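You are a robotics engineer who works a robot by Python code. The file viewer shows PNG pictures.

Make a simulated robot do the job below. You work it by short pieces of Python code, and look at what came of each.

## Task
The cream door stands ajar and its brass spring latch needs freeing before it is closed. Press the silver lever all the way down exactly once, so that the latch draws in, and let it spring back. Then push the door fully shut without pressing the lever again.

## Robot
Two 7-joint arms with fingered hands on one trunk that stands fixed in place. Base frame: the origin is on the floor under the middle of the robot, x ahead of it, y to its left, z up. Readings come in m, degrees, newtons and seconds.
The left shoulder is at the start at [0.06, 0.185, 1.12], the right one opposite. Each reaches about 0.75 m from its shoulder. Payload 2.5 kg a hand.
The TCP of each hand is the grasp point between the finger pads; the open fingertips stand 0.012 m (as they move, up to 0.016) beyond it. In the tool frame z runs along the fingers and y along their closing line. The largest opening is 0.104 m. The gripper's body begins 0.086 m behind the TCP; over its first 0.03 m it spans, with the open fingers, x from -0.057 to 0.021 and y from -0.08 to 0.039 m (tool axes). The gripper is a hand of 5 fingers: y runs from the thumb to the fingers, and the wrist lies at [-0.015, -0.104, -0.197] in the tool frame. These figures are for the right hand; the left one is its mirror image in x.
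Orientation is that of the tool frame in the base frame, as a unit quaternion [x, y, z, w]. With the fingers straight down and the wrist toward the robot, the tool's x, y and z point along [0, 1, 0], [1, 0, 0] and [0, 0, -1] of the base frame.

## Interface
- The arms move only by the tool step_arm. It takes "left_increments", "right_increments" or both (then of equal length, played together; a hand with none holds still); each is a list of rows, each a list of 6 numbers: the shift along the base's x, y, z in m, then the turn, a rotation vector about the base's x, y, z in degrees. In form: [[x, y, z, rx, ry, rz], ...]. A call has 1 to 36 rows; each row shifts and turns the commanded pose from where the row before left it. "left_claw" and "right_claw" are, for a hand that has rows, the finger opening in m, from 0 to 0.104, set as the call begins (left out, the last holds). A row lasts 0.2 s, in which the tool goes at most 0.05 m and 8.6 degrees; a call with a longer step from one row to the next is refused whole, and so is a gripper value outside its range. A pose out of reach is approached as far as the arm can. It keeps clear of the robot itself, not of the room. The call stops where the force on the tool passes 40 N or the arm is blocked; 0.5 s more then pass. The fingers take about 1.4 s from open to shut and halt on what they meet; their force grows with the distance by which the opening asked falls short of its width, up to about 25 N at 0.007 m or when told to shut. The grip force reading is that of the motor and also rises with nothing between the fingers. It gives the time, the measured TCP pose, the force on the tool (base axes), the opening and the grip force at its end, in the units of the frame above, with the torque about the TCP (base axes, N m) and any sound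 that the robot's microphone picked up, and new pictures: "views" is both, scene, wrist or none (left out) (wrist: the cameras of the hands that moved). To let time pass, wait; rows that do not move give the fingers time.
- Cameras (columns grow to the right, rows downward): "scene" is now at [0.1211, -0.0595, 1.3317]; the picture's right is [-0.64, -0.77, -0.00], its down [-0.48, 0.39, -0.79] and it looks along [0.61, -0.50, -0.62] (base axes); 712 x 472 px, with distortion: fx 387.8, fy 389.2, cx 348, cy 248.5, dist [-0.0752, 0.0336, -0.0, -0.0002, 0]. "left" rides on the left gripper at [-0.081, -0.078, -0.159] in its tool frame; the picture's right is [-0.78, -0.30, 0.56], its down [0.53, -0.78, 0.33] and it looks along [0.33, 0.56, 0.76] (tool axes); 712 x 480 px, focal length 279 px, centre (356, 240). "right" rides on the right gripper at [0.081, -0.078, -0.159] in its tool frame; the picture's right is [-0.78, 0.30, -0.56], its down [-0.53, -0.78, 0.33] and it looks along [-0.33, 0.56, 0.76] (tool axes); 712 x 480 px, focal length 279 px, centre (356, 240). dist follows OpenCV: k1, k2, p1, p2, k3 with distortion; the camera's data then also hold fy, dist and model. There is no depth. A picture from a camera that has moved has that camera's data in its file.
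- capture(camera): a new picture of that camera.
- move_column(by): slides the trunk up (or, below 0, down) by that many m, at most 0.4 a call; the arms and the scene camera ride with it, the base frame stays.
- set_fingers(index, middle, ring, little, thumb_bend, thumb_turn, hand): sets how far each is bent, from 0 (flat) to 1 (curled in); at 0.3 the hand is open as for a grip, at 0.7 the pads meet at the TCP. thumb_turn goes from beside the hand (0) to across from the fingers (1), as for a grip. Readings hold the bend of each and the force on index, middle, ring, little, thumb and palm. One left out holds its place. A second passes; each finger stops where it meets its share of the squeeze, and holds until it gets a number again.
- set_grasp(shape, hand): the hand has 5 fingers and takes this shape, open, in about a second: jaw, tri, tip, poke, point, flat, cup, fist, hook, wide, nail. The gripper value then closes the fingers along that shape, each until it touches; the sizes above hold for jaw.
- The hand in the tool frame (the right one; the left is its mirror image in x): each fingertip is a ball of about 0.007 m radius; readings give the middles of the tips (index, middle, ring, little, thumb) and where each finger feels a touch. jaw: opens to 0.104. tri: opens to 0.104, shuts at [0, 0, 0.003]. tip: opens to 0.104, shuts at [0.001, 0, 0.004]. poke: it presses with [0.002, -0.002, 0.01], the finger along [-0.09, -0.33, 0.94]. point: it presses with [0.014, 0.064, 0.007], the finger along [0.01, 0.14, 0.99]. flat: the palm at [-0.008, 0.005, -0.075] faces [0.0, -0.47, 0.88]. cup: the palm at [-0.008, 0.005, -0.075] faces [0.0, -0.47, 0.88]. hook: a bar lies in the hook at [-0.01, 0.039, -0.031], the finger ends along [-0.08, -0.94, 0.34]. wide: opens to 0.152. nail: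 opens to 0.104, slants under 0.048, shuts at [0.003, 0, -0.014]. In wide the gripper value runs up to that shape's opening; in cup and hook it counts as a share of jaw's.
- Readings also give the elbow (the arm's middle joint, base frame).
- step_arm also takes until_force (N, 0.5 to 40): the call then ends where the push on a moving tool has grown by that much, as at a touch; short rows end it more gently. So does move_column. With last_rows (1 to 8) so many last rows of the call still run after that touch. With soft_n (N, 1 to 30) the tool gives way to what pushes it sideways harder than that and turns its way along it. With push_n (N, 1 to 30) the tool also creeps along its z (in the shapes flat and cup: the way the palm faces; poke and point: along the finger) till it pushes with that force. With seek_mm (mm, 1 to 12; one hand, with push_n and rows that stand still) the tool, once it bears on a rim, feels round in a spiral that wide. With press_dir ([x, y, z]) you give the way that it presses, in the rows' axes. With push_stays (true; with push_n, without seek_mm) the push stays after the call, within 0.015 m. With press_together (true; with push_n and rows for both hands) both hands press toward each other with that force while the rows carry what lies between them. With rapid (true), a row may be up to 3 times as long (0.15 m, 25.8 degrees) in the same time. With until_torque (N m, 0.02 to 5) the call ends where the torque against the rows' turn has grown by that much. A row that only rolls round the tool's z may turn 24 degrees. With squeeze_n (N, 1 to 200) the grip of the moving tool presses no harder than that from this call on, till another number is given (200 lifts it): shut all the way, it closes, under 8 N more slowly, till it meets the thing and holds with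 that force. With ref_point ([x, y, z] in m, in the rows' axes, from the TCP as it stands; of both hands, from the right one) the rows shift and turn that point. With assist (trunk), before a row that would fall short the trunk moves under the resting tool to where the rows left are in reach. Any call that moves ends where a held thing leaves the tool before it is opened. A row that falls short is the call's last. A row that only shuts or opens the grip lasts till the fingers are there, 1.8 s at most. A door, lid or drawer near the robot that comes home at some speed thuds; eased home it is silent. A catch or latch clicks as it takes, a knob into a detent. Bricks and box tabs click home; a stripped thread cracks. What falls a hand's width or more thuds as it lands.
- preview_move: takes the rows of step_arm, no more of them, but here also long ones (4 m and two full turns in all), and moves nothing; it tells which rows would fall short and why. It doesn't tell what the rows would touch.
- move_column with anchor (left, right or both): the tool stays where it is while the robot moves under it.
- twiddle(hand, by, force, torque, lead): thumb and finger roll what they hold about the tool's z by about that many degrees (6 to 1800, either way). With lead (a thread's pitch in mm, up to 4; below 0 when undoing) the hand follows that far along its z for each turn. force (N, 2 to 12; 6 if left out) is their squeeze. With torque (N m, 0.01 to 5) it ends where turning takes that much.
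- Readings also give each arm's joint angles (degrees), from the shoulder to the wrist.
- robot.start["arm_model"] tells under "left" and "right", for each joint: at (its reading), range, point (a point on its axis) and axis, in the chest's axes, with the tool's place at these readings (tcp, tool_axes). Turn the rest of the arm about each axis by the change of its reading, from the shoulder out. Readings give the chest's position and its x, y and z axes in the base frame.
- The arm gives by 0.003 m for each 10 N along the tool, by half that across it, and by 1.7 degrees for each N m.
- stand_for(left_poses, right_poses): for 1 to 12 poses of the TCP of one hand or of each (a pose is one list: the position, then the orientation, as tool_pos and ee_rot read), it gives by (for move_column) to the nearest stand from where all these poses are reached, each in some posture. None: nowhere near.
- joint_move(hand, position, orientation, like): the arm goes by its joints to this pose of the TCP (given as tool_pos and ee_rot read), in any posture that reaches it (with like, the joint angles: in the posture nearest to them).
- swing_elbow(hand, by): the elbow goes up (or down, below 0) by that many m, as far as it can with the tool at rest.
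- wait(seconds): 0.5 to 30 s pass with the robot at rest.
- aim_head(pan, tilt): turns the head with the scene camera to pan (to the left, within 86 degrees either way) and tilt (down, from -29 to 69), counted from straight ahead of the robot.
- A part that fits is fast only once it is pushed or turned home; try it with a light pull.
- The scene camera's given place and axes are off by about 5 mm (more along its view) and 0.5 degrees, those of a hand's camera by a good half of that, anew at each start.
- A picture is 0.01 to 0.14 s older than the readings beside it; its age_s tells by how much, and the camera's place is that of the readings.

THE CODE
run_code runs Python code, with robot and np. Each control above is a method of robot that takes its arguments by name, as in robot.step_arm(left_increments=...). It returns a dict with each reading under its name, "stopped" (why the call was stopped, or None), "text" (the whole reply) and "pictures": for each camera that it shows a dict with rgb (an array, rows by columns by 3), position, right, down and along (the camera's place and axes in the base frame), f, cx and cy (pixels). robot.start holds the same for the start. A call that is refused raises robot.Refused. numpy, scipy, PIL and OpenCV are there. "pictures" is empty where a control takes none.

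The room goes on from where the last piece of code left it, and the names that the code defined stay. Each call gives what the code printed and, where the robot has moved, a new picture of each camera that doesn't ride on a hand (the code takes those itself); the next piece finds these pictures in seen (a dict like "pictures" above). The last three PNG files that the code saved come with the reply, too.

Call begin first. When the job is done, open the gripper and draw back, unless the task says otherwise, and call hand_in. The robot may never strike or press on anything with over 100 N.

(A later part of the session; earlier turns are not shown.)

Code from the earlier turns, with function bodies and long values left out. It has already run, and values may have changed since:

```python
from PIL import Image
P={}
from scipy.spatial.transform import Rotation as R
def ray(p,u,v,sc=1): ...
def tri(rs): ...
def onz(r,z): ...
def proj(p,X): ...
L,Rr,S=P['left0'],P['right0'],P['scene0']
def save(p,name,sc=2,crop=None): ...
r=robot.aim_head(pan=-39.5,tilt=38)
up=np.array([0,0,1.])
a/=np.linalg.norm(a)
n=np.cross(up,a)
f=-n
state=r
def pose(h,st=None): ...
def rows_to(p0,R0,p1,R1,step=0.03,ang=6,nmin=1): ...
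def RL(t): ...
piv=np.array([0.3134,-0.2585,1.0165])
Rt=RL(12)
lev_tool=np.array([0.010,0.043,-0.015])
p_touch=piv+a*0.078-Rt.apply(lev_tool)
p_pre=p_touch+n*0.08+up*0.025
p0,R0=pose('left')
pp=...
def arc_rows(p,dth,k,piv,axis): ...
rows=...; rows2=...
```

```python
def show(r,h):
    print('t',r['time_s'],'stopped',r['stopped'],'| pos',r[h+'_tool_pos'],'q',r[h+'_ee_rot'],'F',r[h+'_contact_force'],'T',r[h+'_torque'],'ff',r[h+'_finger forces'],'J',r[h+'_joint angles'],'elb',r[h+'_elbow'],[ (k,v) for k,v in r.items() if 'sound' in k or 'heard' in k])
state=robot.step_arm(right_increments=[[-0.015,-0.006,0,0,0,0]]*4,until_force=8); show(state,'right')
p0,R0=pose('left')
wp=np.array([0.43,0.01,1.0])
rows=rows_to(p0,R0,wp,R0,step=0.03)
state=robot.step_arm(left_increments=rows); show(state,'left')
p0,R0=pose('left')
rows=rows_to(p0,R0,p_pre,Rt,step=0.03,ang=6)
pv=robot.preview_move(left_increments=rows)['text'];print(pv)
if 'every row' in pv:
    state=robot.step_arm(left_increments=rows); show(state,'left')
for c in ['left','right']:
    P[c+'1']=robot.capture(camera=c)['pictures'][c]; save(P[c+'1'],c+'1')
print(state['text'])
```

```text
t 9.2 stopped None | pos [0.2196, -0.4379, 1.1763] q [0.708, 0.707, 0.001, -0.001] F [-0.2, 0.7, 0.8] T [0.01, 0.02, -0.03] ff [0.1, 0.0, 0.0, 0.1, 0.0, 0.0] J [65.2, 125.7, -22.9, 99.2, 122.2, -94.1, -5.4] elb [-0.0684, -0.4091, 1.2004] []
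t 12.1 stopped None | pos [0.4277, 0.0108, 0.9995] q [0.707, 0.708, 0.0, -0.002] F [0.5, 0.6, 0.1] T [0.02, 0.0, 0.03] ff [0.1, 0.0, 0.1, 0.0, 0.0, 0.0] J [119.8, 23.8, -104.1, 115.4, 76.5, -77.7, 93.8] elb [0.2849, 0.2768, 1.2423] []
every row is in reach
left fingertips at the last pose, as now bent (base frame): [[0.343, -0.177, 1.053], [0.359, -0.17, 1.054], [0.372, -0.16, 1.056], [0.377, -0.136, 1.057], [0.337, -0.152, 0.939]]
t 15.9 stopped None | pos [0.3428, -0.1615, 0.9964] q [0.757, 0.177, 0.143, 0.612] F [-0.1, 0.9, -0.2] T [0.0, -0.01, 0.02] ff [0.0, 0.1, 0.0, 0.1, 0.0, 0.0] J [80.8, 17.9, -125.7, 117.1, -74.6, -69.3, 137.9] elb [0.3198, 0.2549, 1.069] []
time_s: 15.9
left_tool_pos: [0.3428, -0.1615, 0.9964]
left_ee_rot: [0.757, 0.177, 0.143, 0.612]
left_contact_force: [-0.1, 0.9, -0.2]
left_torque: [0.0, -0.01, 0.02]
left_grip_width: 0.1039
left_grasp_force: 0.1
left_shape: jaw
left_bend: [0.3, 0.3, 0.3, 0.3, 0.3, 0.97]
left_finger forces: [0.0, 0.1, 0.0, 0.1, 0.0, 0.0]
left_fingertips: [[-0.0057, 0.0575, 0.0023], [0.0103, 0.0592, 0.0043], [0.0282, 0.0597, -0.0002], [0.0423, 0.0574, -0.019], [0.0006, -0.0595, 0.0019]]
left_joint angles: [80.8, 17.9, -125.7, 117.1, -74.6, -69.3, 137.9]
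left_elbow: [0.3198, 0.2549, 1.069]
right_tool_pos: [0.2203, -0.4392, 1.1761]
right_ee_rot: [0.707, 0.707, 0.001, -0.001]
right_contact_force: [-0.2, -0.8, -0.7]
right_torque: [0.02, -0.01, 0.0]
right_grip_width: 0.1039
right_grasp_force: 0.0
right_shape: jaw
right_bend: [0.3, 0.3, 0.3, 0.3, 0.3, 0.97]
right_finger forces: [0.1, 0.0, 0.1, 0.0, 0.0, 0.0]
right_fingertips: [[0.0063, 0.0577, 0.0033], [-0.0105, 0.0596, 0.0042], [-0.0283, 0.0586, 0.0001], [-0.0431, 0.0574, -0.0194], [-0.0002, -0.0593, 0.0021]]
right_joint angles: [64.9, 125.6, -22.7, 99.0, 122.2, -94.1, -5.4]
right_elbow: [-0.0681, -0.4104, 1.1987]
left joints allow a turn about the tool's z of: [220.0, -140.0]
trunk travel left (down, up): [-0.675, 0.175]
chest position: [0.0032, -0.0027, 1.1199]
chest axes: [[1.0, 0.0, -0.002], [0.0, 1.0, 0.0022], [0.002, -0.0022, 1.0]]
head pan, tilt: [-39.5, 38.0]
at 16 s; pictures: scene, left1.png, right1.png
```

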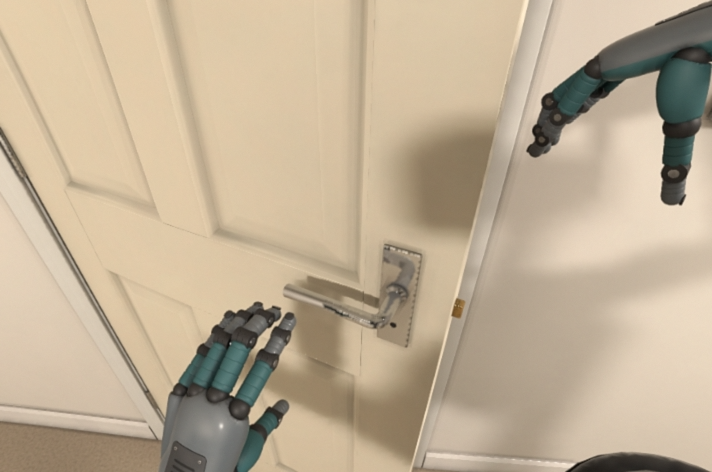

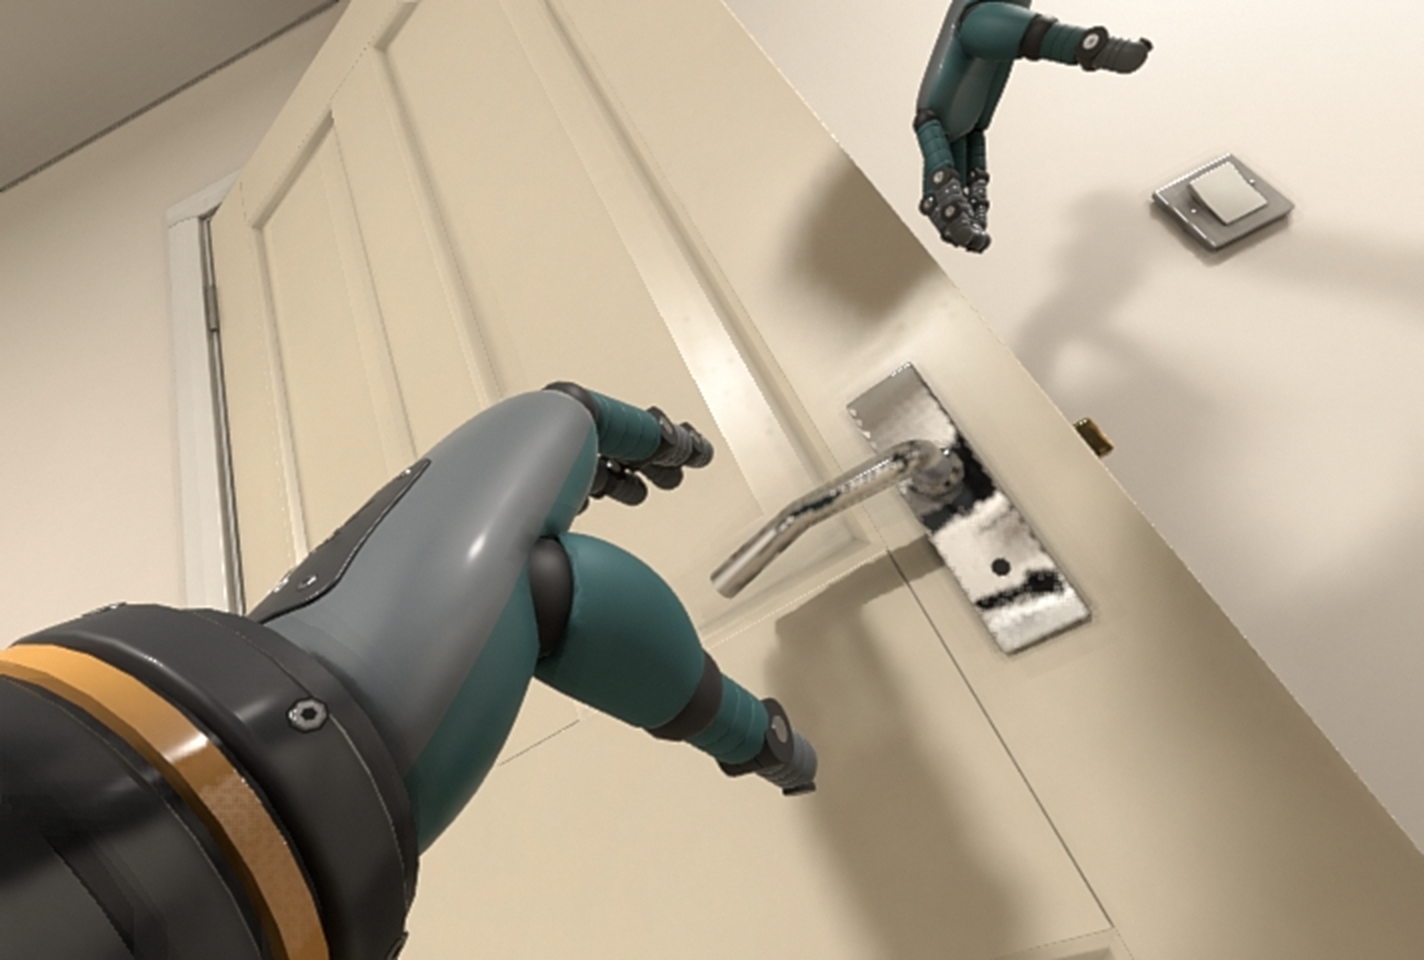

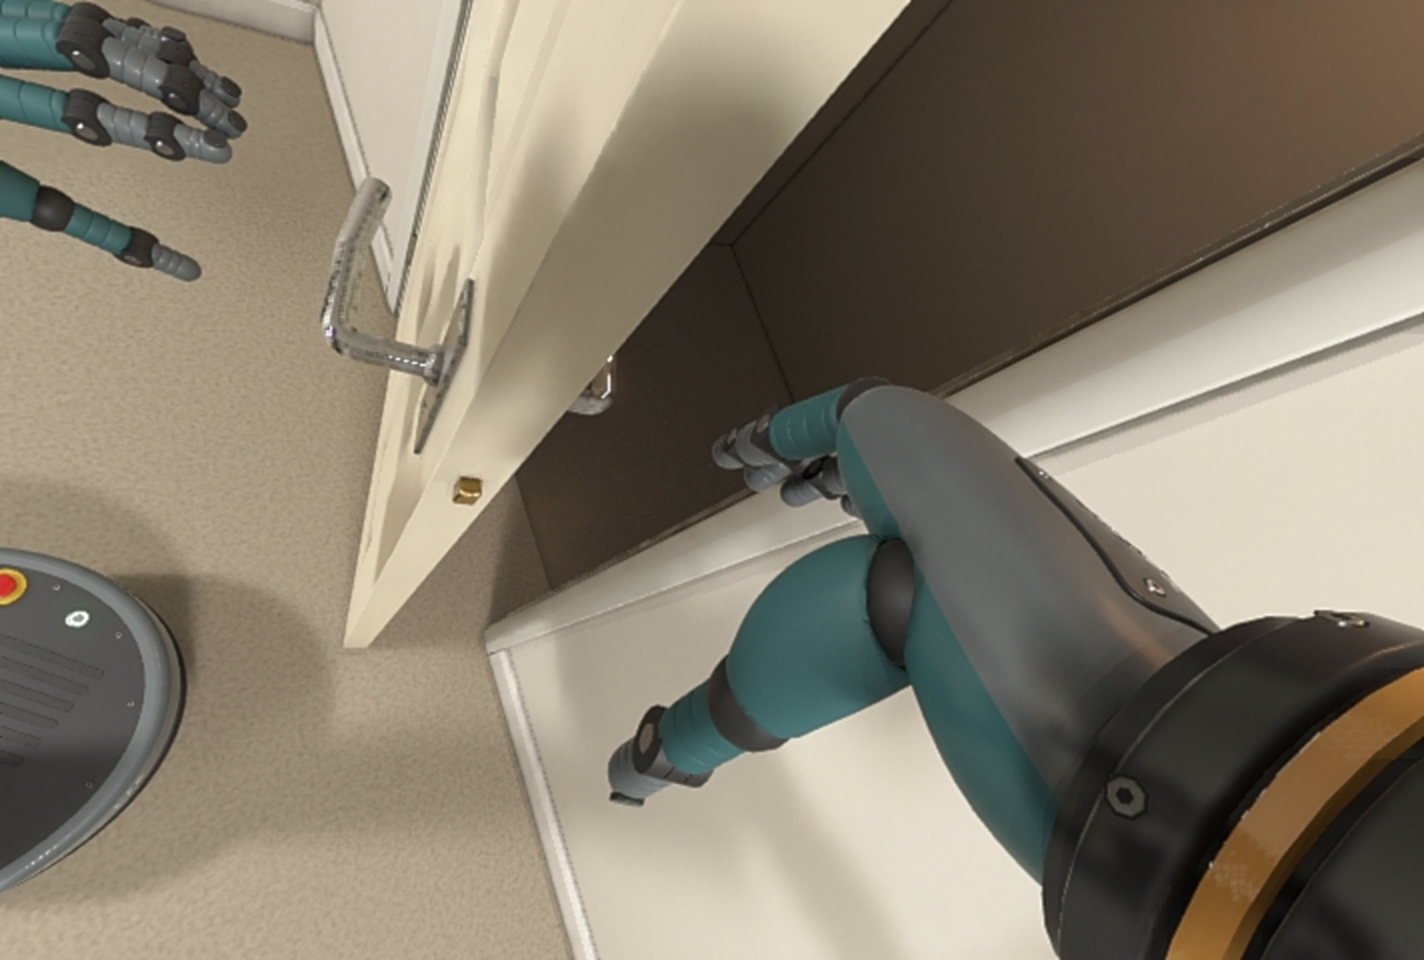

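```python
P['scene1']=seen['scene']
L1,R1=P['left1'],P['right1']
pts={'tip':[(L,1075,385),(Rr,350,265),(S,572,578),(L1,720,587),(R1,378,186)],
'kink':[(Rr,322,333),(L1,792,517),(R1,347,243),(L,1175,425)],
'elbow':[(L,1295,468),(Rr,305,445),(S,752,643),(L1,912,455),(R1,337,335)],
'collar':[(L,1375,392),(Rr,418,466),(S,793,583),(L1,938,476),(R1,437,365)],
'latch':[(Rr,450,599),(S,917,615),(L1,1094,437),(R1,467,490)],
'platetopL':[(L,1368,302),(Rr,450,385),(S,769,488),(L1,847,406),(R1,470,281)],
'platetopR':[(S,843,508),(L1,910,363)],
'platebotR':[(S,814,692),(L1,1090,618),(R1,417,452),(Rr,399,541)],
'platebotL':[(S,754,672),(L1,1007,654)],
}
G={}
for k,v in pts.items():
    x,e=tri([ray(p,u,w,2) for p,u,w in v]);G[k]=x
    print(k,x,e,'a,n:',round(x@a,4),round(x@n,4))
p0,R0=pose('left')
rows=rows_to(p0,R0,p_touch,Rt,step=0.05)+arc_rows(p_touch,5,12,piv,n)
print(robot.preview_move(left_increments=rows)['text'])
```

```text
tip [ 0.4151 -0.2136  1.0157] [0.0019, 0.0022, 0.0046, 0.0035, 0.0017] a,n: 0.2783 -0.3748
kink [ 0.3615 -0.2319  1.0244] [0.0013, 0.0017, 0.0014, 0.003] a,n: 0.2221 -0.3676
elbow [ 0.312  -0.2583  1.0183] [0.0029, 0.0033, 0.0028, 0.0023, 0.0002] a,n: 0.166 -0.3695
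collar [ 0.3303 -0.3054  1.017 ] [0.0002, 0.0016, 0.0023, 0.0015, 0.0007] a,n: 0.1617 -0.4198
latch [ 0.279  -0.3578  0.9992] [0.0003, 0.0009, 0.0012, 0.0009] a,n: 0.0925 -0.4442
platetopL [ 0.3492 -0.3003  1.0773] [0.0004, 0.0017, 0.0024, 0.0011, 0.0005] a,n: 0.1808 -0.4236
platetopR [ 0.3137 -0.3184  1.0776] [0.0011, 0.0011] a,n: 0.1411 -0.4242
platebotR [ 0.3135 -0.3162  0.9291] [0.0009, 0.0004, 0.001, 0.0008] a,n: 0.1418 -0.4221
platebotL [ 0.3472 -0.2965  0.9306] [0.0019, 0.0019] a,n: 0.1807 -0.4192
every row is in reach
left fingertips at the last pose, as now bent (base frame): [[0.358, -0.258, 0.969], [0.367, -0.255, 0.955], [0.374, -0.248, 0.941], [0.373, -0.227, 0.928], [0.261, -0.279, 0.907]]
at 16 s; pictures: scene
```

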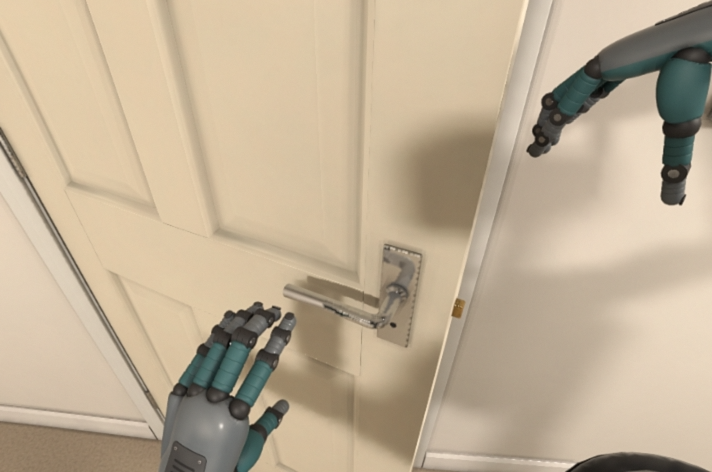

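```python
piv=a*0.161+n*(-0.370)+up*1.0172
Rt2=R.from_rotvec(n*np.radians(5))*RL(10)
lev=piv+a*0.082+up*0.004
lev_tool=np.array([0.010,0.044,-0.017])
p_touch=lev-Rt2.apply(lev_tool)
p_above=p_touch+up*0.02
p0,R0=pose('left')
print(p0,p_above)
state=robot.step_arm(left_increments=rows_to(p0,R0,p_above,Rt2,step=0.01),until_force=4); show(state,'left')
def snap(tag,cams=('left','right')):
    for c in cams:
        P[c+tag]=robot.capture(camera=c)['pictures'][c]
def tips(st,h):
    p,Q=pose(h,st); return p+Q.apply(np.array(st[h+'_fingertips']))
T=tips(state,'left');print(np.c_[T@a-0.161,T@n,T[:,2]])
snap('2',('left','right','scene'))
save(P['left2'],'left2',3,(250,130,650,430));save(P['right2'],'right2',3,(0,0,400,300));save(P['scene2'],'scene2',3,(180,170,520,430))
```

```text
[ 0.3428 -0.1615  0.9964] [ 0.3728 -0.2392  0.996 ]
t 19.6 stopped None | pos [0.3702, -0.2391, 0.9981] q [0.739, 0.198, 0.113, 0.634] F [-1.2, -0.7, -0.2] T [0.02, -0.03, 0.03] ff [0.0, 0.1, 0.0, 0.0, 0.0, 0.0] J [70.7, 6.0, -112.6, 99.1, -73.6, -60.5, 141.9] elb [0.3143, 0.1952, 1.0247] []
[[ 0.0647 -0.39    1.0546]
 [ 0.0808 -0.3923  1.0546]
 [ 0.0987 -0.3881  1.0544]
 [ 0.1129 -0.3692  1.0541]
 [ 0.0614 -0.3696  0.9393]]
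at 20 s; pictures: scene, left2.png, right2.png, scene2.png
```

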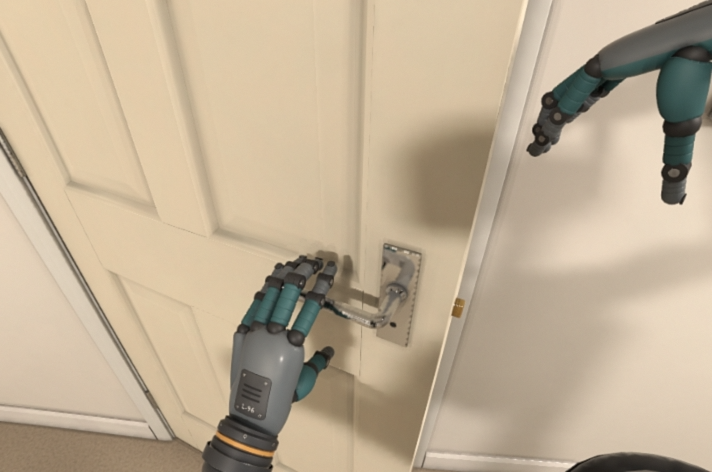

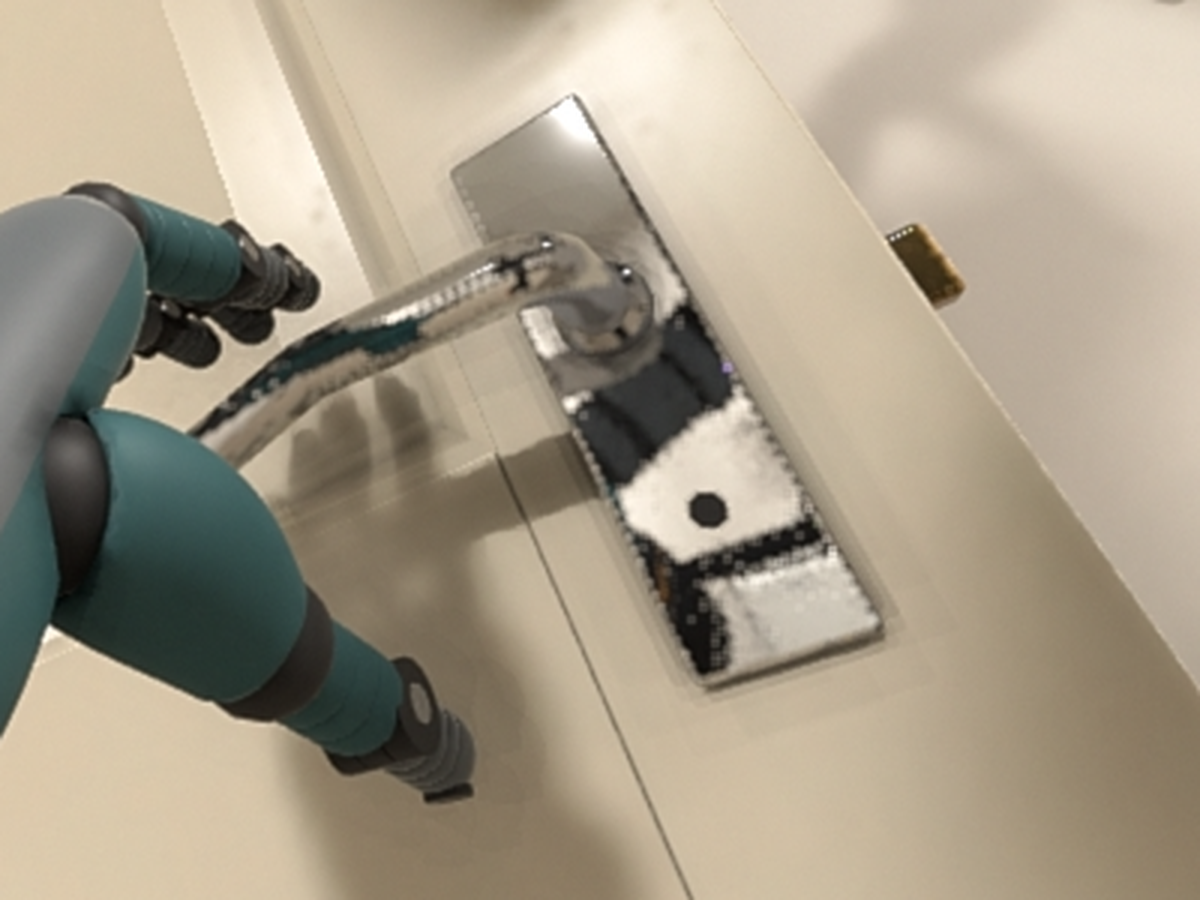

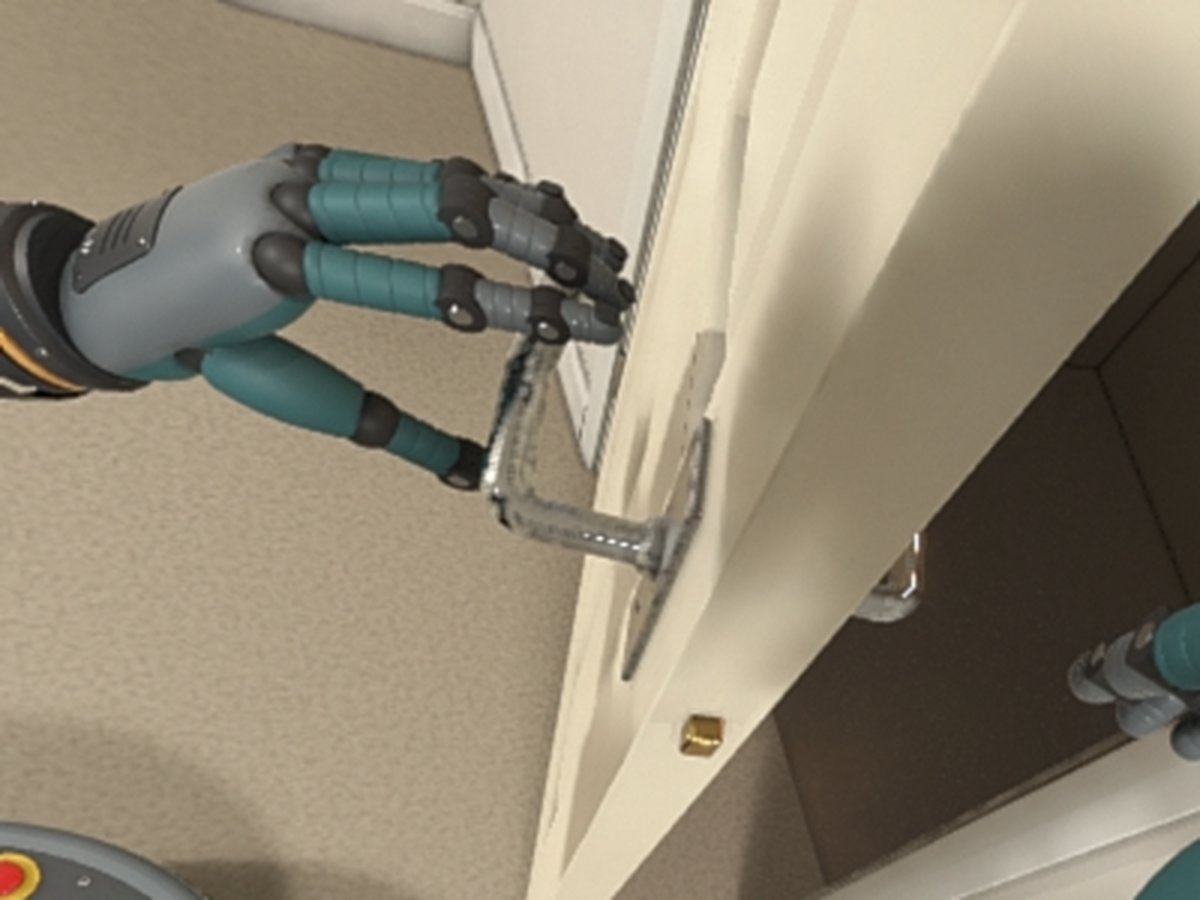

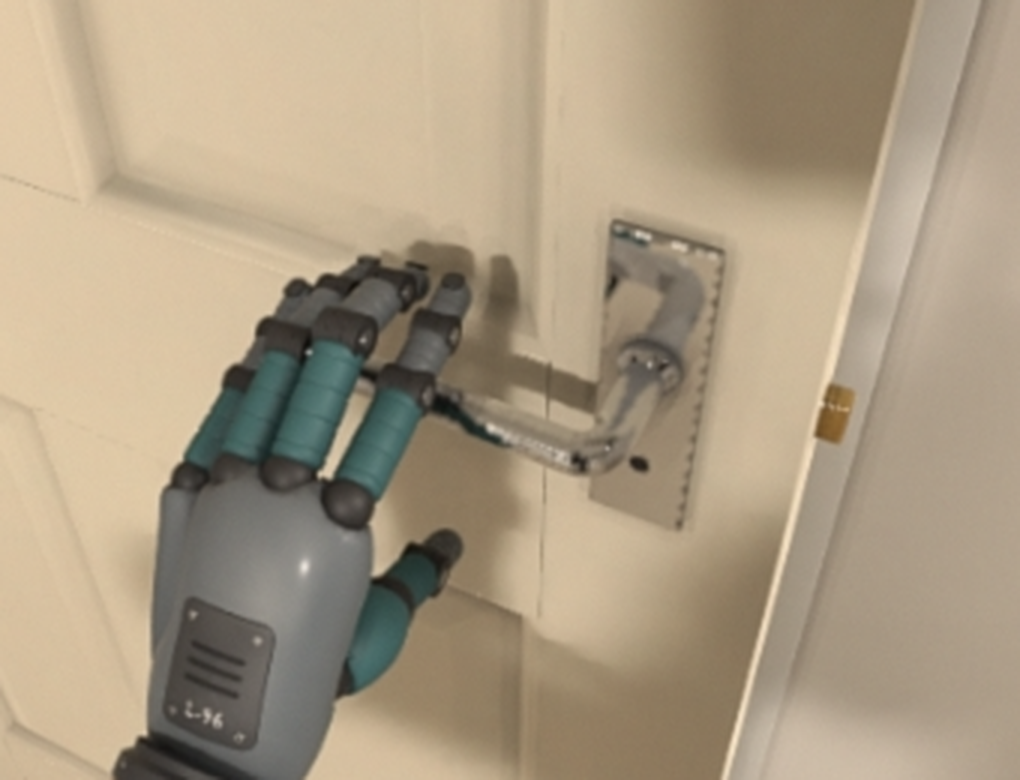

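```python
p0,R0=pose('left')
Rt3=R.from_rotvec(n*np.radians(10))*RL(8)
lev=piv+a*0.087+up*0.003
p_above=lev-Rt3.apply(lev_tool)+up*0.014
state=robot.step_arm(left_increments=rows_to(p0,R0,p_above,Rt3,step=0.004,ang=2),until_force=3); show(state,'left')
state=robot.step_arm(left_increments=[[0,0,-0.001,0,0,0]]*20,until_force=2); show(state,'left')
print(state['text'])
T=tips(state,'left');print(np.c_[T@a-0.161,T@n,T[:,2]])
snap('3',('left','right','scene'))
save(P['left3'],'left3',3,(250,130,650,430));save(P['right3'],'right3',3,(0,0,400,300));save(P['scene3'],'scene3',3,(180,170,520,430))
```

```text
t 20.6 stopped None | pos [0.375, -0.2402, 0.9884] q [0.719, 0.225, 0.082, 0.653] F [0.2, -0.1, -1.0] T [0.0, 0.0, -0.05] ff [0.0, 0.0, 0.1, 0.0, 0.1, 0.1] J [67.1, 4.6, -112.1, 95.4, -75.8, -63.0, 147.0] elb [0.3066, 0.1874, 1.0082] []
t 23.1 stopped stopped in row 10 (left hand): the force on the tool changed by as much as was asked; the commanded pose now lies on the row's line, as far along as the tool got | pos [0.3767, -0.2386, 0.9826] q [0.719, 0.225, 0.082, 0.653] F [0.1, 0.1, 2.2] T [0.01, 0.01, 0.0] ff [2.2, 0.1, 0.0, 0.0, 0.1, 0.0] J [66.3, 4.5, -112.5, 94.0, -77.0, -63.2, 148.1] elb [0.3024, 0.1865, 1.0013] []
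time_s: 23.1
left_tool_pos: [0.3767, -0.2386, 0.9826]
left_ee_rot: [0.719, 0.225, 0.082, 0.653]
left_contact_force: [0.1, 0.1, 2.2]
left_torque: [0.01, 0.01, 0.0]
left_grip_width: 0.1037
left_grasp_force: 0.0
left_shape: jaw
left_bend: [0.3, 0.3, 0.3, 0.3, 0.3, 0.97]
left_finger forces: [2.2, 0.1, 0.0, 0.0, 0.1, 0.0]
left_fingertips: [[-0.0055, 0.059, 0.0034], [0.0103, 0.0592, 0.0043], [0.0282, 0.0597, -0.0002], [0.0423, 0.0574, -0.019], [0.0006, -0.0595, 0.0019]]
left_touch: [[-0.0066, 0.0438, -0.017], -, -, -, -]
left_joint angles: [66.3, 4.5, -112.5, 94.0, -77.0, -63.2, 148.1]
left_elbow: [0.3024, 0.1865, 1.0013]
right_tool_pos: [0.2201, -0.4389, 1.1761]
right_ee_rot: [0.707, 0.707, 0.001, -0.001]
right_contact_force: [1.0, -0.1, -0.2]
right_torque: [0.0, -0.01, 0.0]
right_grip_width: 0.1039
right_grasp_force: 0.1
right_shape: jaw
right_bend: [0.3, 0.3, 0.3, 0.3, 0.3, 0.97]
right_finger forces: [0.2, 0.0, 0.0, 0.0, 0.1, 0.0]
right_fingertips: [[0.0063, 0.0577, 0.0033], [-0.0105, 0.0596, 0.0042], [-0.0283, 0.0586, 0.0001], [-0.0431, 0.0574, -0.0194], [-0.0002, -0.0593, 0.0021]]
right_joint angles: [64.7, 125.6, -22.4, 99.0, 122.2, -94.2, -5.3]
right_elbow: [-0.0681, -0.4085, 1.2021]
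left joints allow a turn about the tool's z of: [200.0, -100.0]
trunk travel left (down, up): [-0.674, 0.176]
chest position: [0.0027, -0.003, 1.1188]
chest axes: [[1.0, 0.0, -0.0018], [0.0, 1.0, 0.0023], [0.0018, -0.0023, 1.0]]
head pan, tilt: [-39.5, 38.0]
stopped in row 10 (left hand): the force on the tool changed by as much as was asked; the commanded pose now lies on the row's line, as far along as the tool got
[[ 0.0765 -0.3918  1.0406]
 [ 0.0921 -0.3928  1.0379]
 [ 0.1099 -0.3884  1.0359]
 [ 0.1239 -0.3696  1.0337]
 [ 0.062  -0.374   0.9242]]
at 23 s; pictures: scene, left3.png, right3.png, scene3.png
```

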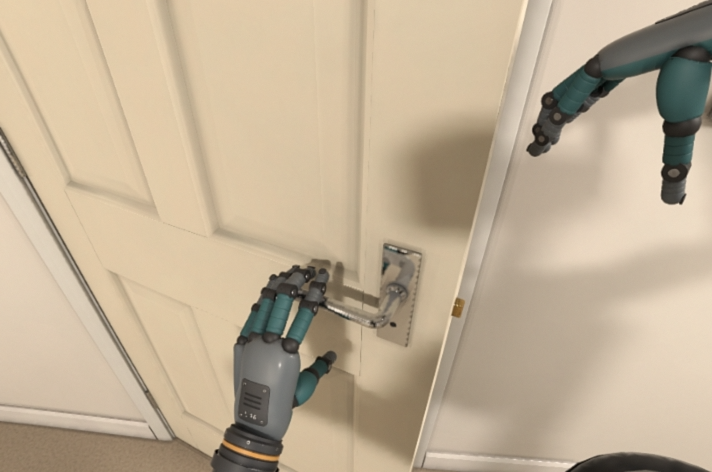

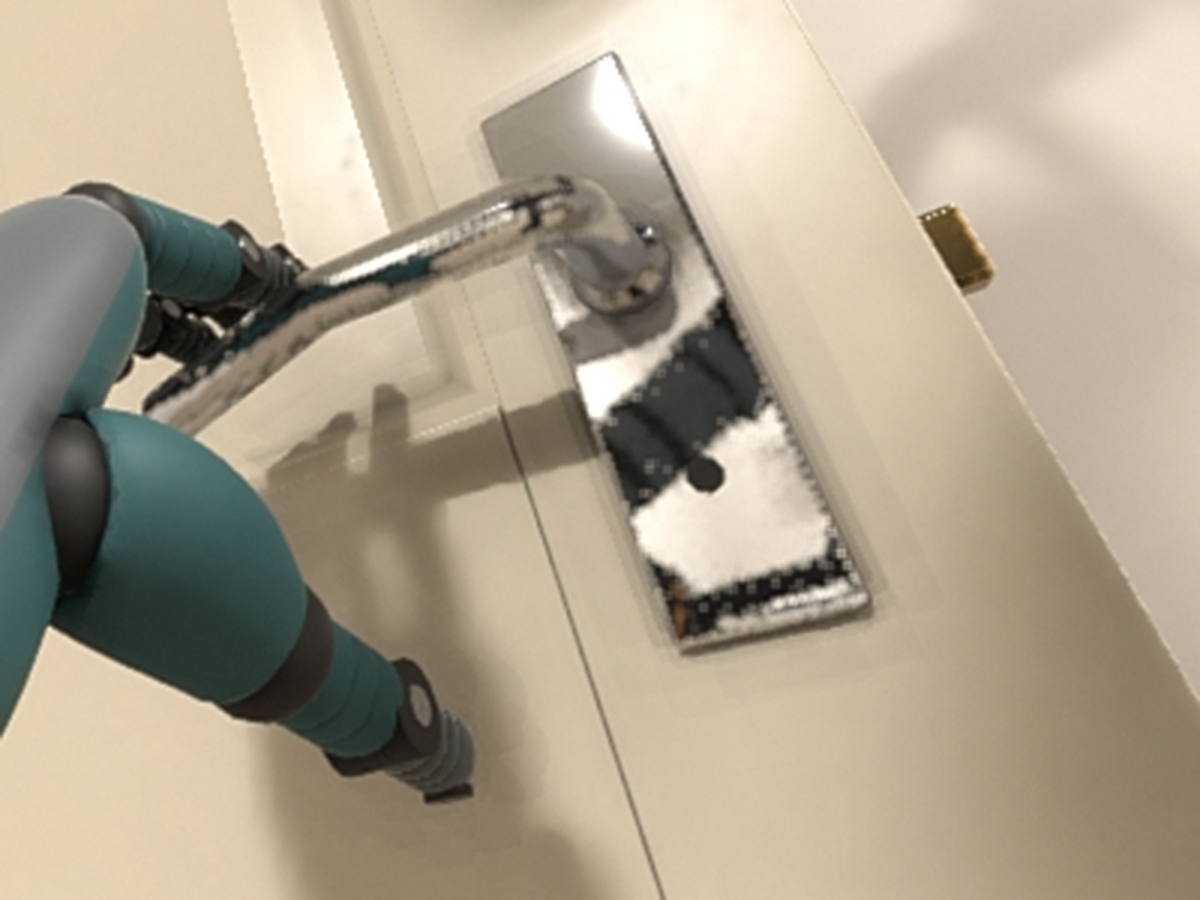

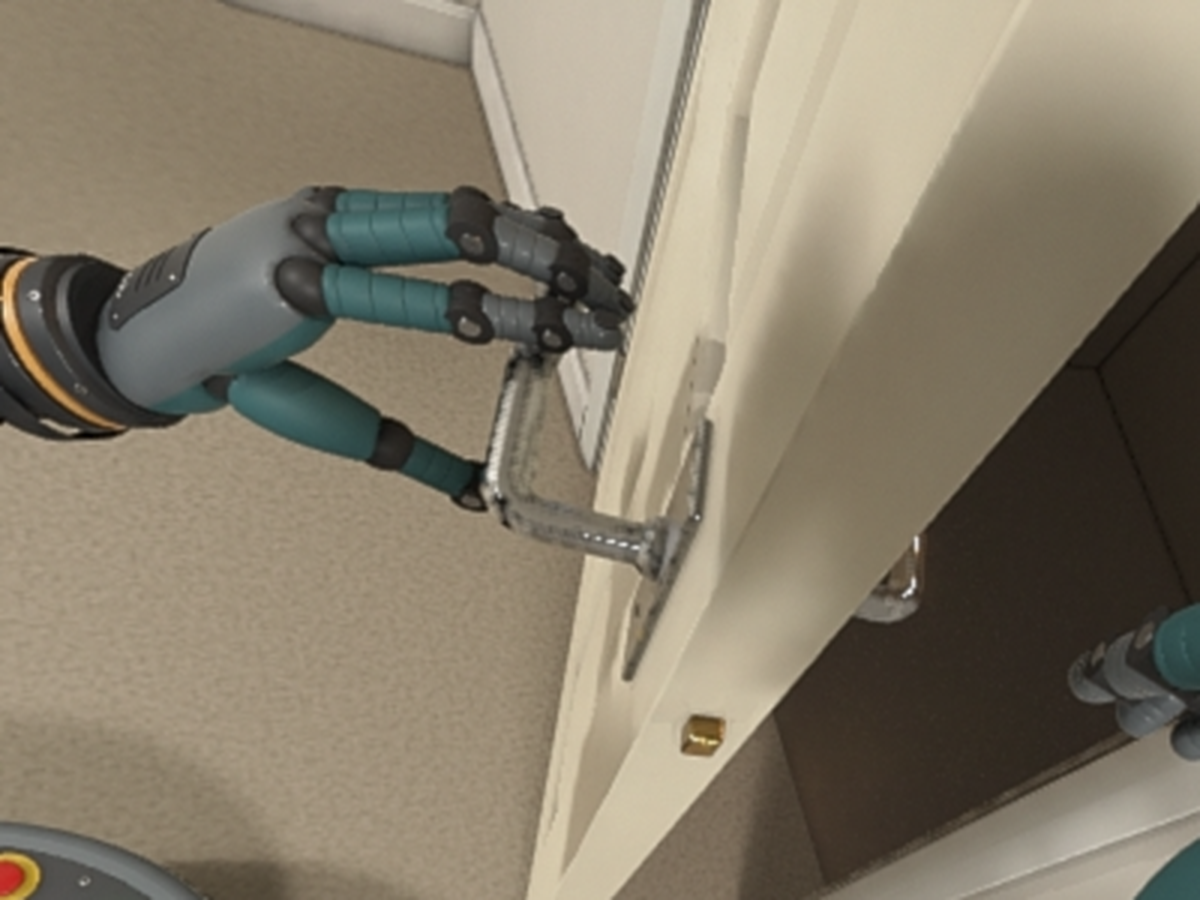

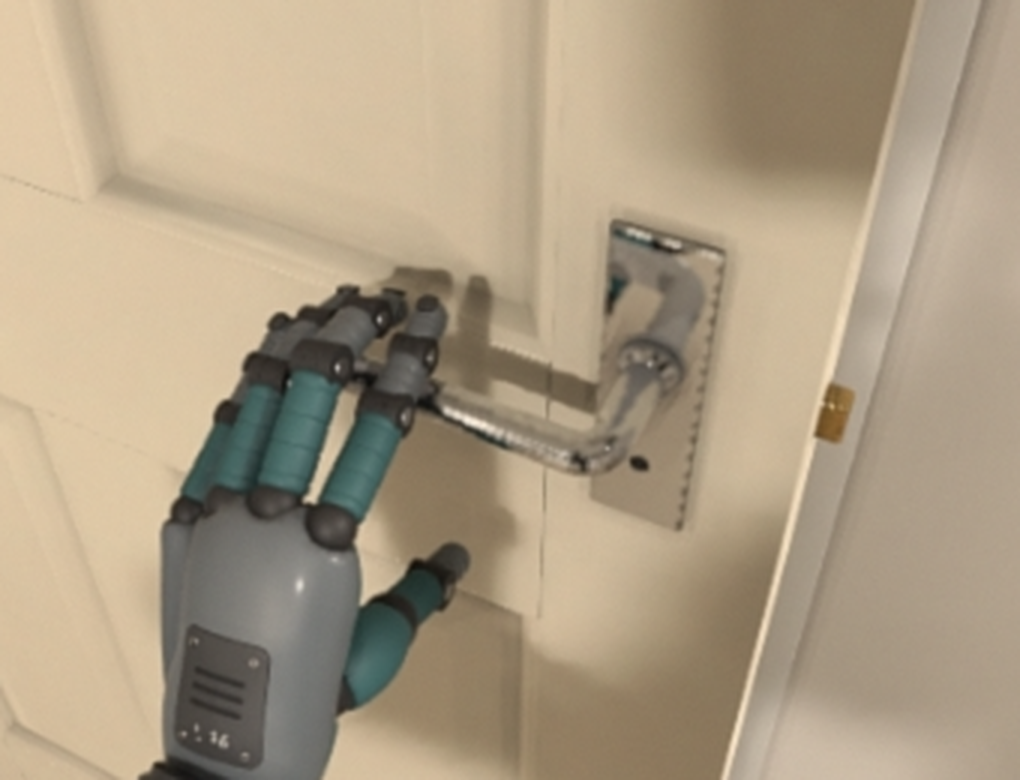

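```python
pc,Rc=pose('left')
pv=robot.preview_move(left_increments=arc_rows(pc,4,15,piv,n))['text'];print(pv)
th=0; log=[]
def arc_to(th1,k=2,hold=3):
    global th,state
    pcur=piv+R.from_rotvec(n*np.radians(th)).apply(pc-piv)
    rows=arc_rows(pcur,(th1-th)/k,k,piv,n)+[[0]*6]*hold
    state=robot.step_arm(left_increments=rows); th=th1
    F=np.array(state['left_contact_force']); p,Q=pose('left')
    rad=R.from_rotvec(n*np.radians(th)).apply(a); tan=R.from_rotvec(n*np.radians(th)).apply(up)
    M=-(np.cross(p-piv,F)+np.array(state['left_torque']))@n
    exp=piv+R.from_rotvec(n*np.radians(th)).apply(pc-piv)
    print(f"th {th} Ft {F@tan:.1f} Fr {F@rad:.1f} Fn {F@n:.1f} M {M:.2f} err {(p-exp)*1000} roll {(Q*Rc.inv()).as_rotvec(degrees=True)@n:.1f}",state['left_finger forces'],state['left_fingertips'][:3],state.get('left_touch'),state['left_joint angles'],state['stopped'],[l for l in state['text'].split('\n') if 'sound' in l or 'hear' in l])
    return F@tan
if 'every row' in pv:
    for t in (4,8,12,16):
        if arc_to(t)>20: break
snap('4',('left','right','scene'))
save(P['left4'],'left4',3,(250,130,650,430));save(P['right4'],'right4',3,(0,0,400,300));save(P['scene4'],'scene4',3,(180,170,520,430))
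```

```text
every row is in reach
left fingertips at the last pose, as now bent (base frame): [[0.368, -0.255, 0.963], [0.374, -0.253, 0.947], [0.379, -0.246, 0.932], [0.375, -0.227, 0.917], [0.265, -0.287, 0.918]]
th 4 Ft 3.0 Fr 0.2 Fn 0.2 M 0.22 err [ 0.1229 -1.058   0.3231] roll 4.0 [2.4, 0.0, 0.0, 0.1, 0.1, 0.1] [[-0.0059, 0.0587, 0.0024], [0.0103, 0.0592, 0.0043], [0.0282, 0.0597, -0.0002]] [[-0.0069, 0.0437, -0.0168], None, None, None, None] [64.2, 3.8, -111.8, 93.5, -76.3, -63.8, 149.6] None []
th 8 Ft 0.6 Fr 0.8 Fn -0.5 M 0.08 err [ 0.8483 -0.3672 -0.1464] roll 8.0 [1.3, 0.1, 0.1, 0.1, 0.0, 0.0] [[-0.0074, 0.0585, 0.0027], [0.0103, 0.0592, 0.0043], [0.0282, 0.0597, -0.0002]] [[-0.0083, 0.0453, -0.0159], None, None, None, None] [62.2, 3.5, -111.2, 93.5, -75.6, -64.4, 151.1] None []
th 12 Ft 2.2 Fr 0.7 Fn 0.1 M 0.17 err [-0.9366  0.866   0.2685] roll 12.2 [3.0, 0.0, 0.0, 0.1, 0.0, 0.0] [[-0.0044, 0.0555, 0.0035], [0.0103, 0.0592, 0.0043], [0.0282, 0.0597, -0.0002]] [[-0.0062, 0.0458, -0.0148], None, None, None, None] [60.2, 3.1, -110.5, 94.0, -74.3, -65.0, 151.9] None []
th 16 Ft 1.8 Fr 0.5 Fn 0.2 M 0.07 err [-1.0459  0.1346 -0.4542] roll 16.0 [2.7, 0.0, 0.1, 0.0, 0.0, 0.0] [[-0.0071, 0.0598, 0.0021], [0.0103, 0.0592, 0.0043], [0.0282, 0.0597, -0.0002]] [[-0.007, 0.0453, -0.0133], None, None, None, None] [58.1, 2.4, -109.8, 93.7, -73.4, -65.7, 152.9] None []
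at 29 s; pictures: scene, left4.png, right4.png, scene4.png
```

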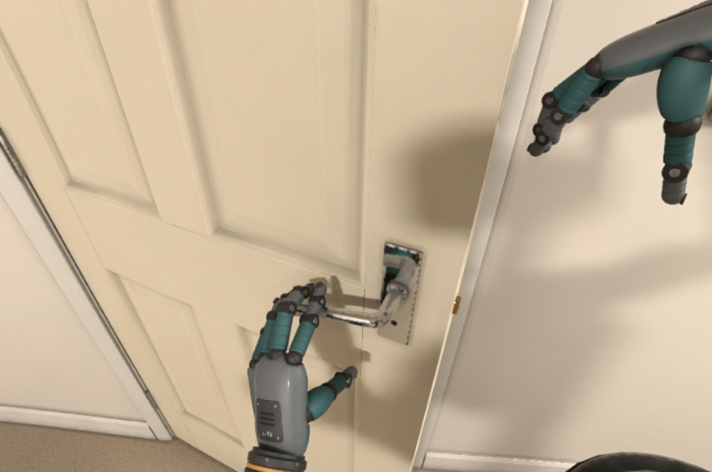

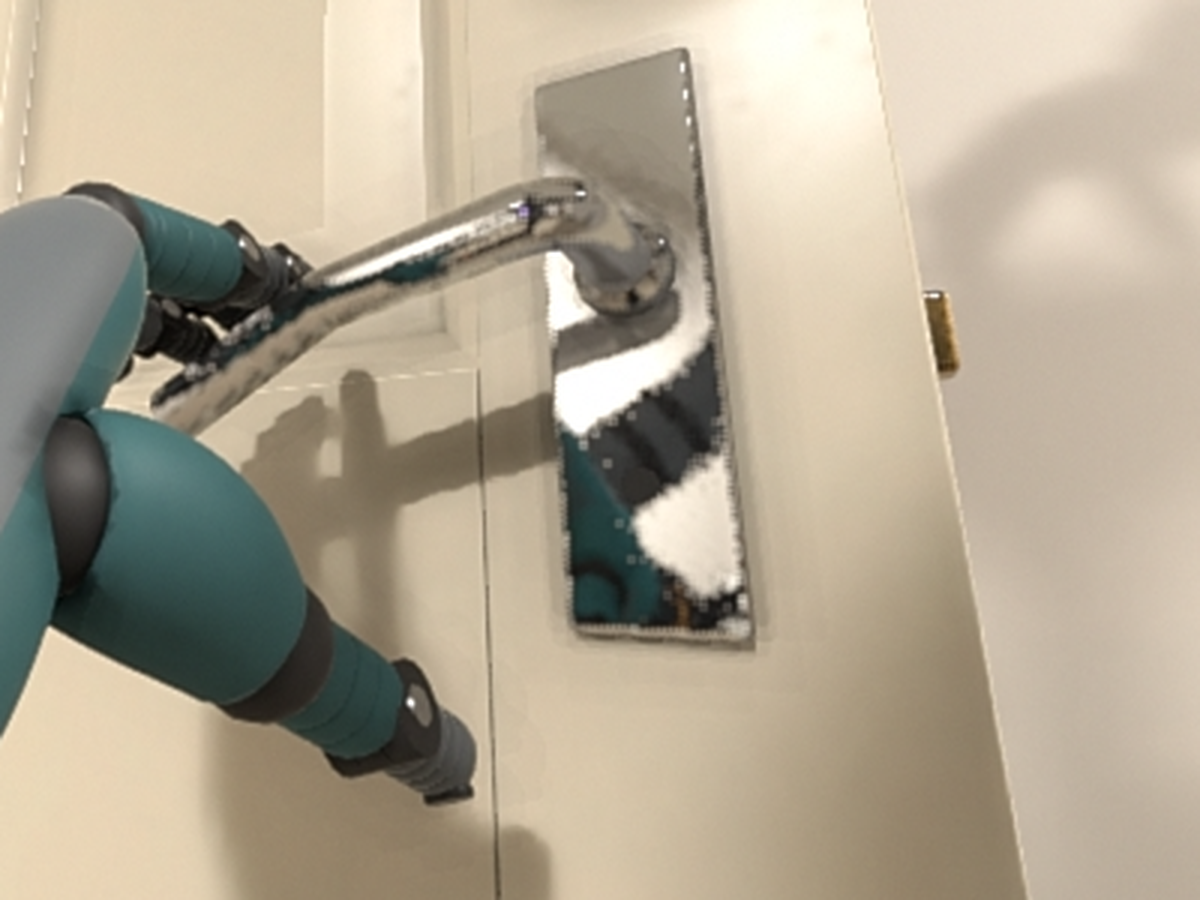

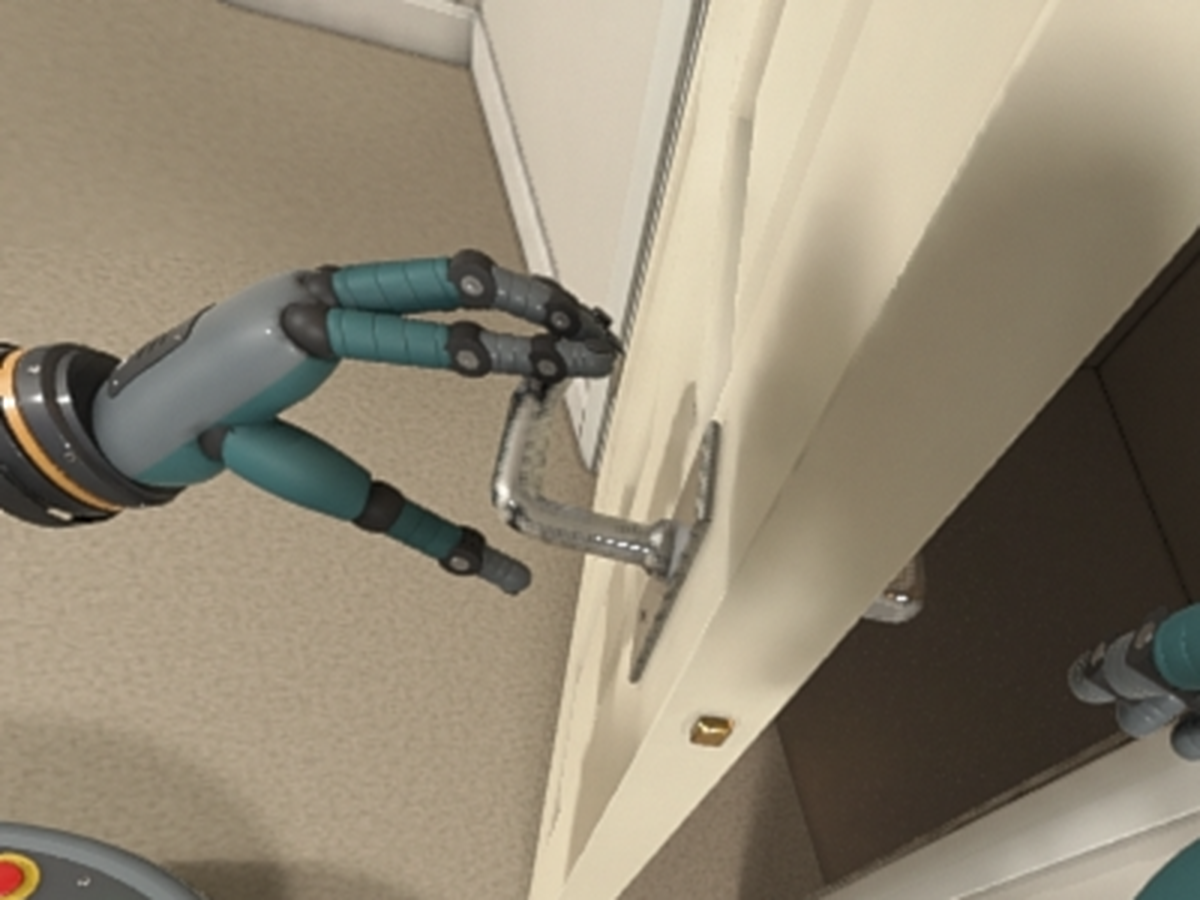

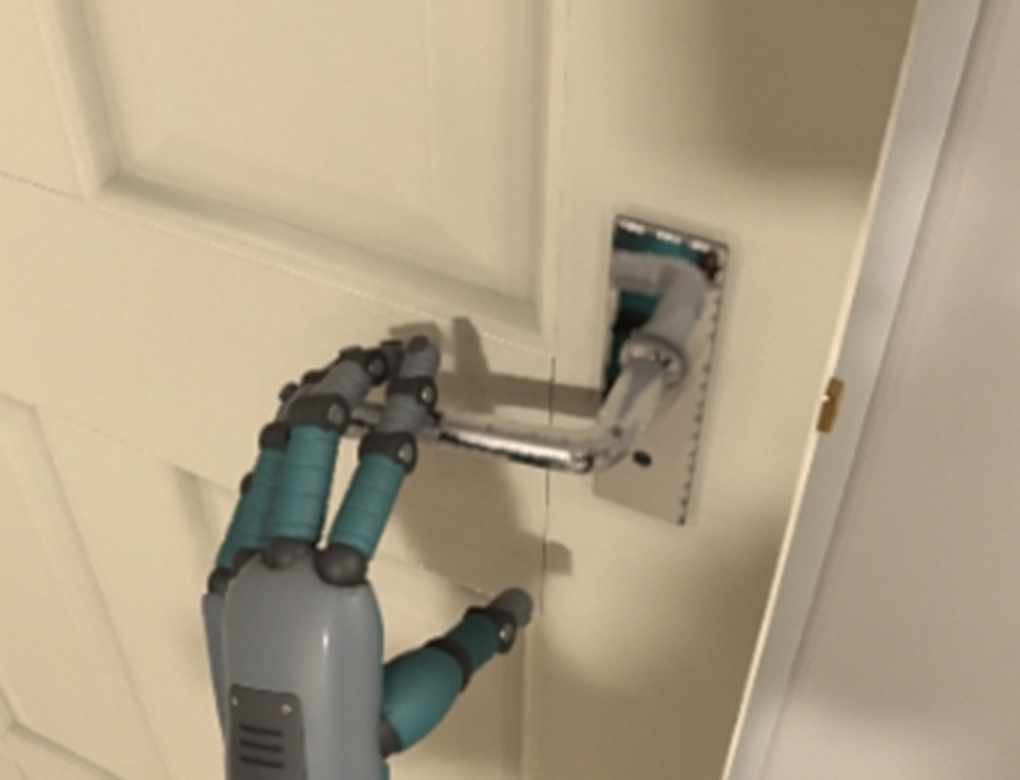

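```python
for t in (20,24,27,30,33,36,39,42,45):
    F=arc_to(t)
    tc=state.get('left_touch')
    if F>7 or state['stopped']: break
    if tc and tc[0] and tc[0][2]>-0.005: print('contact creeping'); break
snap('5',('left','right','scene'))
save(P['left5'],'left5',3,(250,130,650,430));save(P['right5'],'right5',3,(0,0,400,300));save(P['scene5'],'scene5',3,(180,170,520,430))
```

```text
th 20 Ft 2.2 Fr -0.3 Fn 0.1 M 0.18 err [-2.4952 -0.6689 -0.5353] roll 19.9 [2.0, 0.1, 0.0, 0.1, 0.0, 0.0] [[-0.0063, 0.061, 0.0011], [0.0103, 0.0592, 0.0043], [0.0282, 0.0597, -0.0002]] [[-0.0065, 0.0479, -0.0151], None, None, None, None] [56.4, 1.9, -109.1, 93.8, -72.4, -66.0, 154.1] None []
th 24 Ft 3.2 Fr -0.9 Fn 1.1 M 0.24 err [-0.7014 -0.2529  0.5055] roll 23.7 [3.6, 0.1, 0.1, 0.0, 0.0, 0.1] [[-0.0058, 0.0594, 0.0027], [0.0103, 0.0592, 0.0043], [0.0282, 0.0597, -0.0002]] [[-0.0075, 0.0468, -0.0135], None, None, None, None] [54.4, 1.1, -108.4, 93.3, -71.9, -66.6, 155.8] None []
th 27 Ft 4.1 Fr 0.3 Fn 0.1 M 0.30 err [-1.2822  0.5823 -0.1823] roll 26.9 [4.0, 0.1, 0.0, 0.1, 0.1, 0.0] [[-0.0057, 0.0528, 0.0046], [0.0103, 0.0592, 0.0043], [0.0282, 0.0597, -0.0002]] [[-0.0071, 0.0449, -0.0128], None, None, None, None] [53.0, 0.6, -107.8, 93.6, -70.8, -66.9, 156.3] None []
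th 30 Ft 3.0 Fr 0.8 Fn -0.7 M 0.20 err [ 0.6557 -1.0241  0.8561] roll 29.8 [3.3, 0.1, 0.0, 0.0, 0.0, 0.1] [[-0.0061, 0.0523, 0.0038], [0.0103, 0.0592, 0.0043], [0.0282, 0.0597, -0.0002]] [[-0.0077, 0.0442, -0.0131], None, None, None, None] [51.6, 0.1, -107.1, 93.8, -69.9, -67.2, 156.8] None []
th 33 Ft 5.2 Fr 2.1 Fn 0.2 M 0.37 err [1.8039 0.8236 1.714 ] roll 33.1 [5.0, 0.0, 0.0, 0.0, 0.0, 0.1] [[-0.0052, 0.0482, 0.0062], [0.0103, 0.0592, 0.0043], [0.0282, 0.0597, -0.0002]] [[-0.0079, 0.0359, -0.0104], None, None, None, None] [47.7, 0.3, -103.7, 93.9, -71.2, -64.9, 156.9] None []
th 36 Ft 3.5 Fr -0.6 Fn -1.0 M 0.25 err [ 0.0538 -1.4785  2.0851] roll 35.7 [2.2, 0.0, 0.7, 0.0, 0.0, 0.1] [[-0.0061, 0.0599, 0.0021], [0.0103, 0.0592, 0.0043], [0.0266, 0.0605, 0.0]] [[-0.0067, 0.0499, -0.0134], None, [0.0287, 0.0555, -0.0069], None, None] [46.5, -0.1, -103.3, 94.0, -70.5, -64.9, 157.7] None []
th 39 Ft 5.4 Fr 1.3 Fn 0.6 M 0.44 err [1.6966 0.1649 1.7639] roll 39.0 [4.9, 0.0, 0.0, 0.0, 0.1, 0.0] [[-0.0052, 0.0529, 0.0053], [0.0103, 0.0592, 0.0043], [0.0265, 0.0594, 0.0009]] [[-0.0064, 0.0437, -0.0111], None, None, None, None] [45.0, -0.6, -102.7, 94.5, -69.3, -65.4, 158.0] None []
th 42 Ft 6.1 Fr -0.2 Fn 0.1 M 0.47 err [ 3.7231 -0.8505  2.2452] roll 41.8 [6.5, 0.0, 0.0, 0.1, 0.0, 0.0] [[-0.0056, 0.0528, 0.0038], [0.0103, 0.0592, 0.0043], [0.0265, 0.0594, 0.0009]] [[-0.0068, 0.0439, -0.0112], None, None, None, None] [43.8, -1.2, -102.2, 94.0, -69.1, -65.4, 159.7] None []
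th 45 Ft 8.1 Fr 0.3 Fn -1.3 M 0.59 err [0.8238 0.5705 2.7243] roll 45.0 [8.4, 0.1, 0.0, 0.0, 0.1, 0.0] [[-0.0069, 0.0547, 0.0029], [0.0103, 0.0592, 0.0043], [0.0265, 0.0594, 0.0009]] [[-0.0055, 0.0481, -0.0111], None, None, None, None] [39.7, -1.2, -99.2, 94.9, -69.7, -63.4, 158.6] None []
at 41 s; pictures: scene, left5.png, right5.png, scene5.png
```

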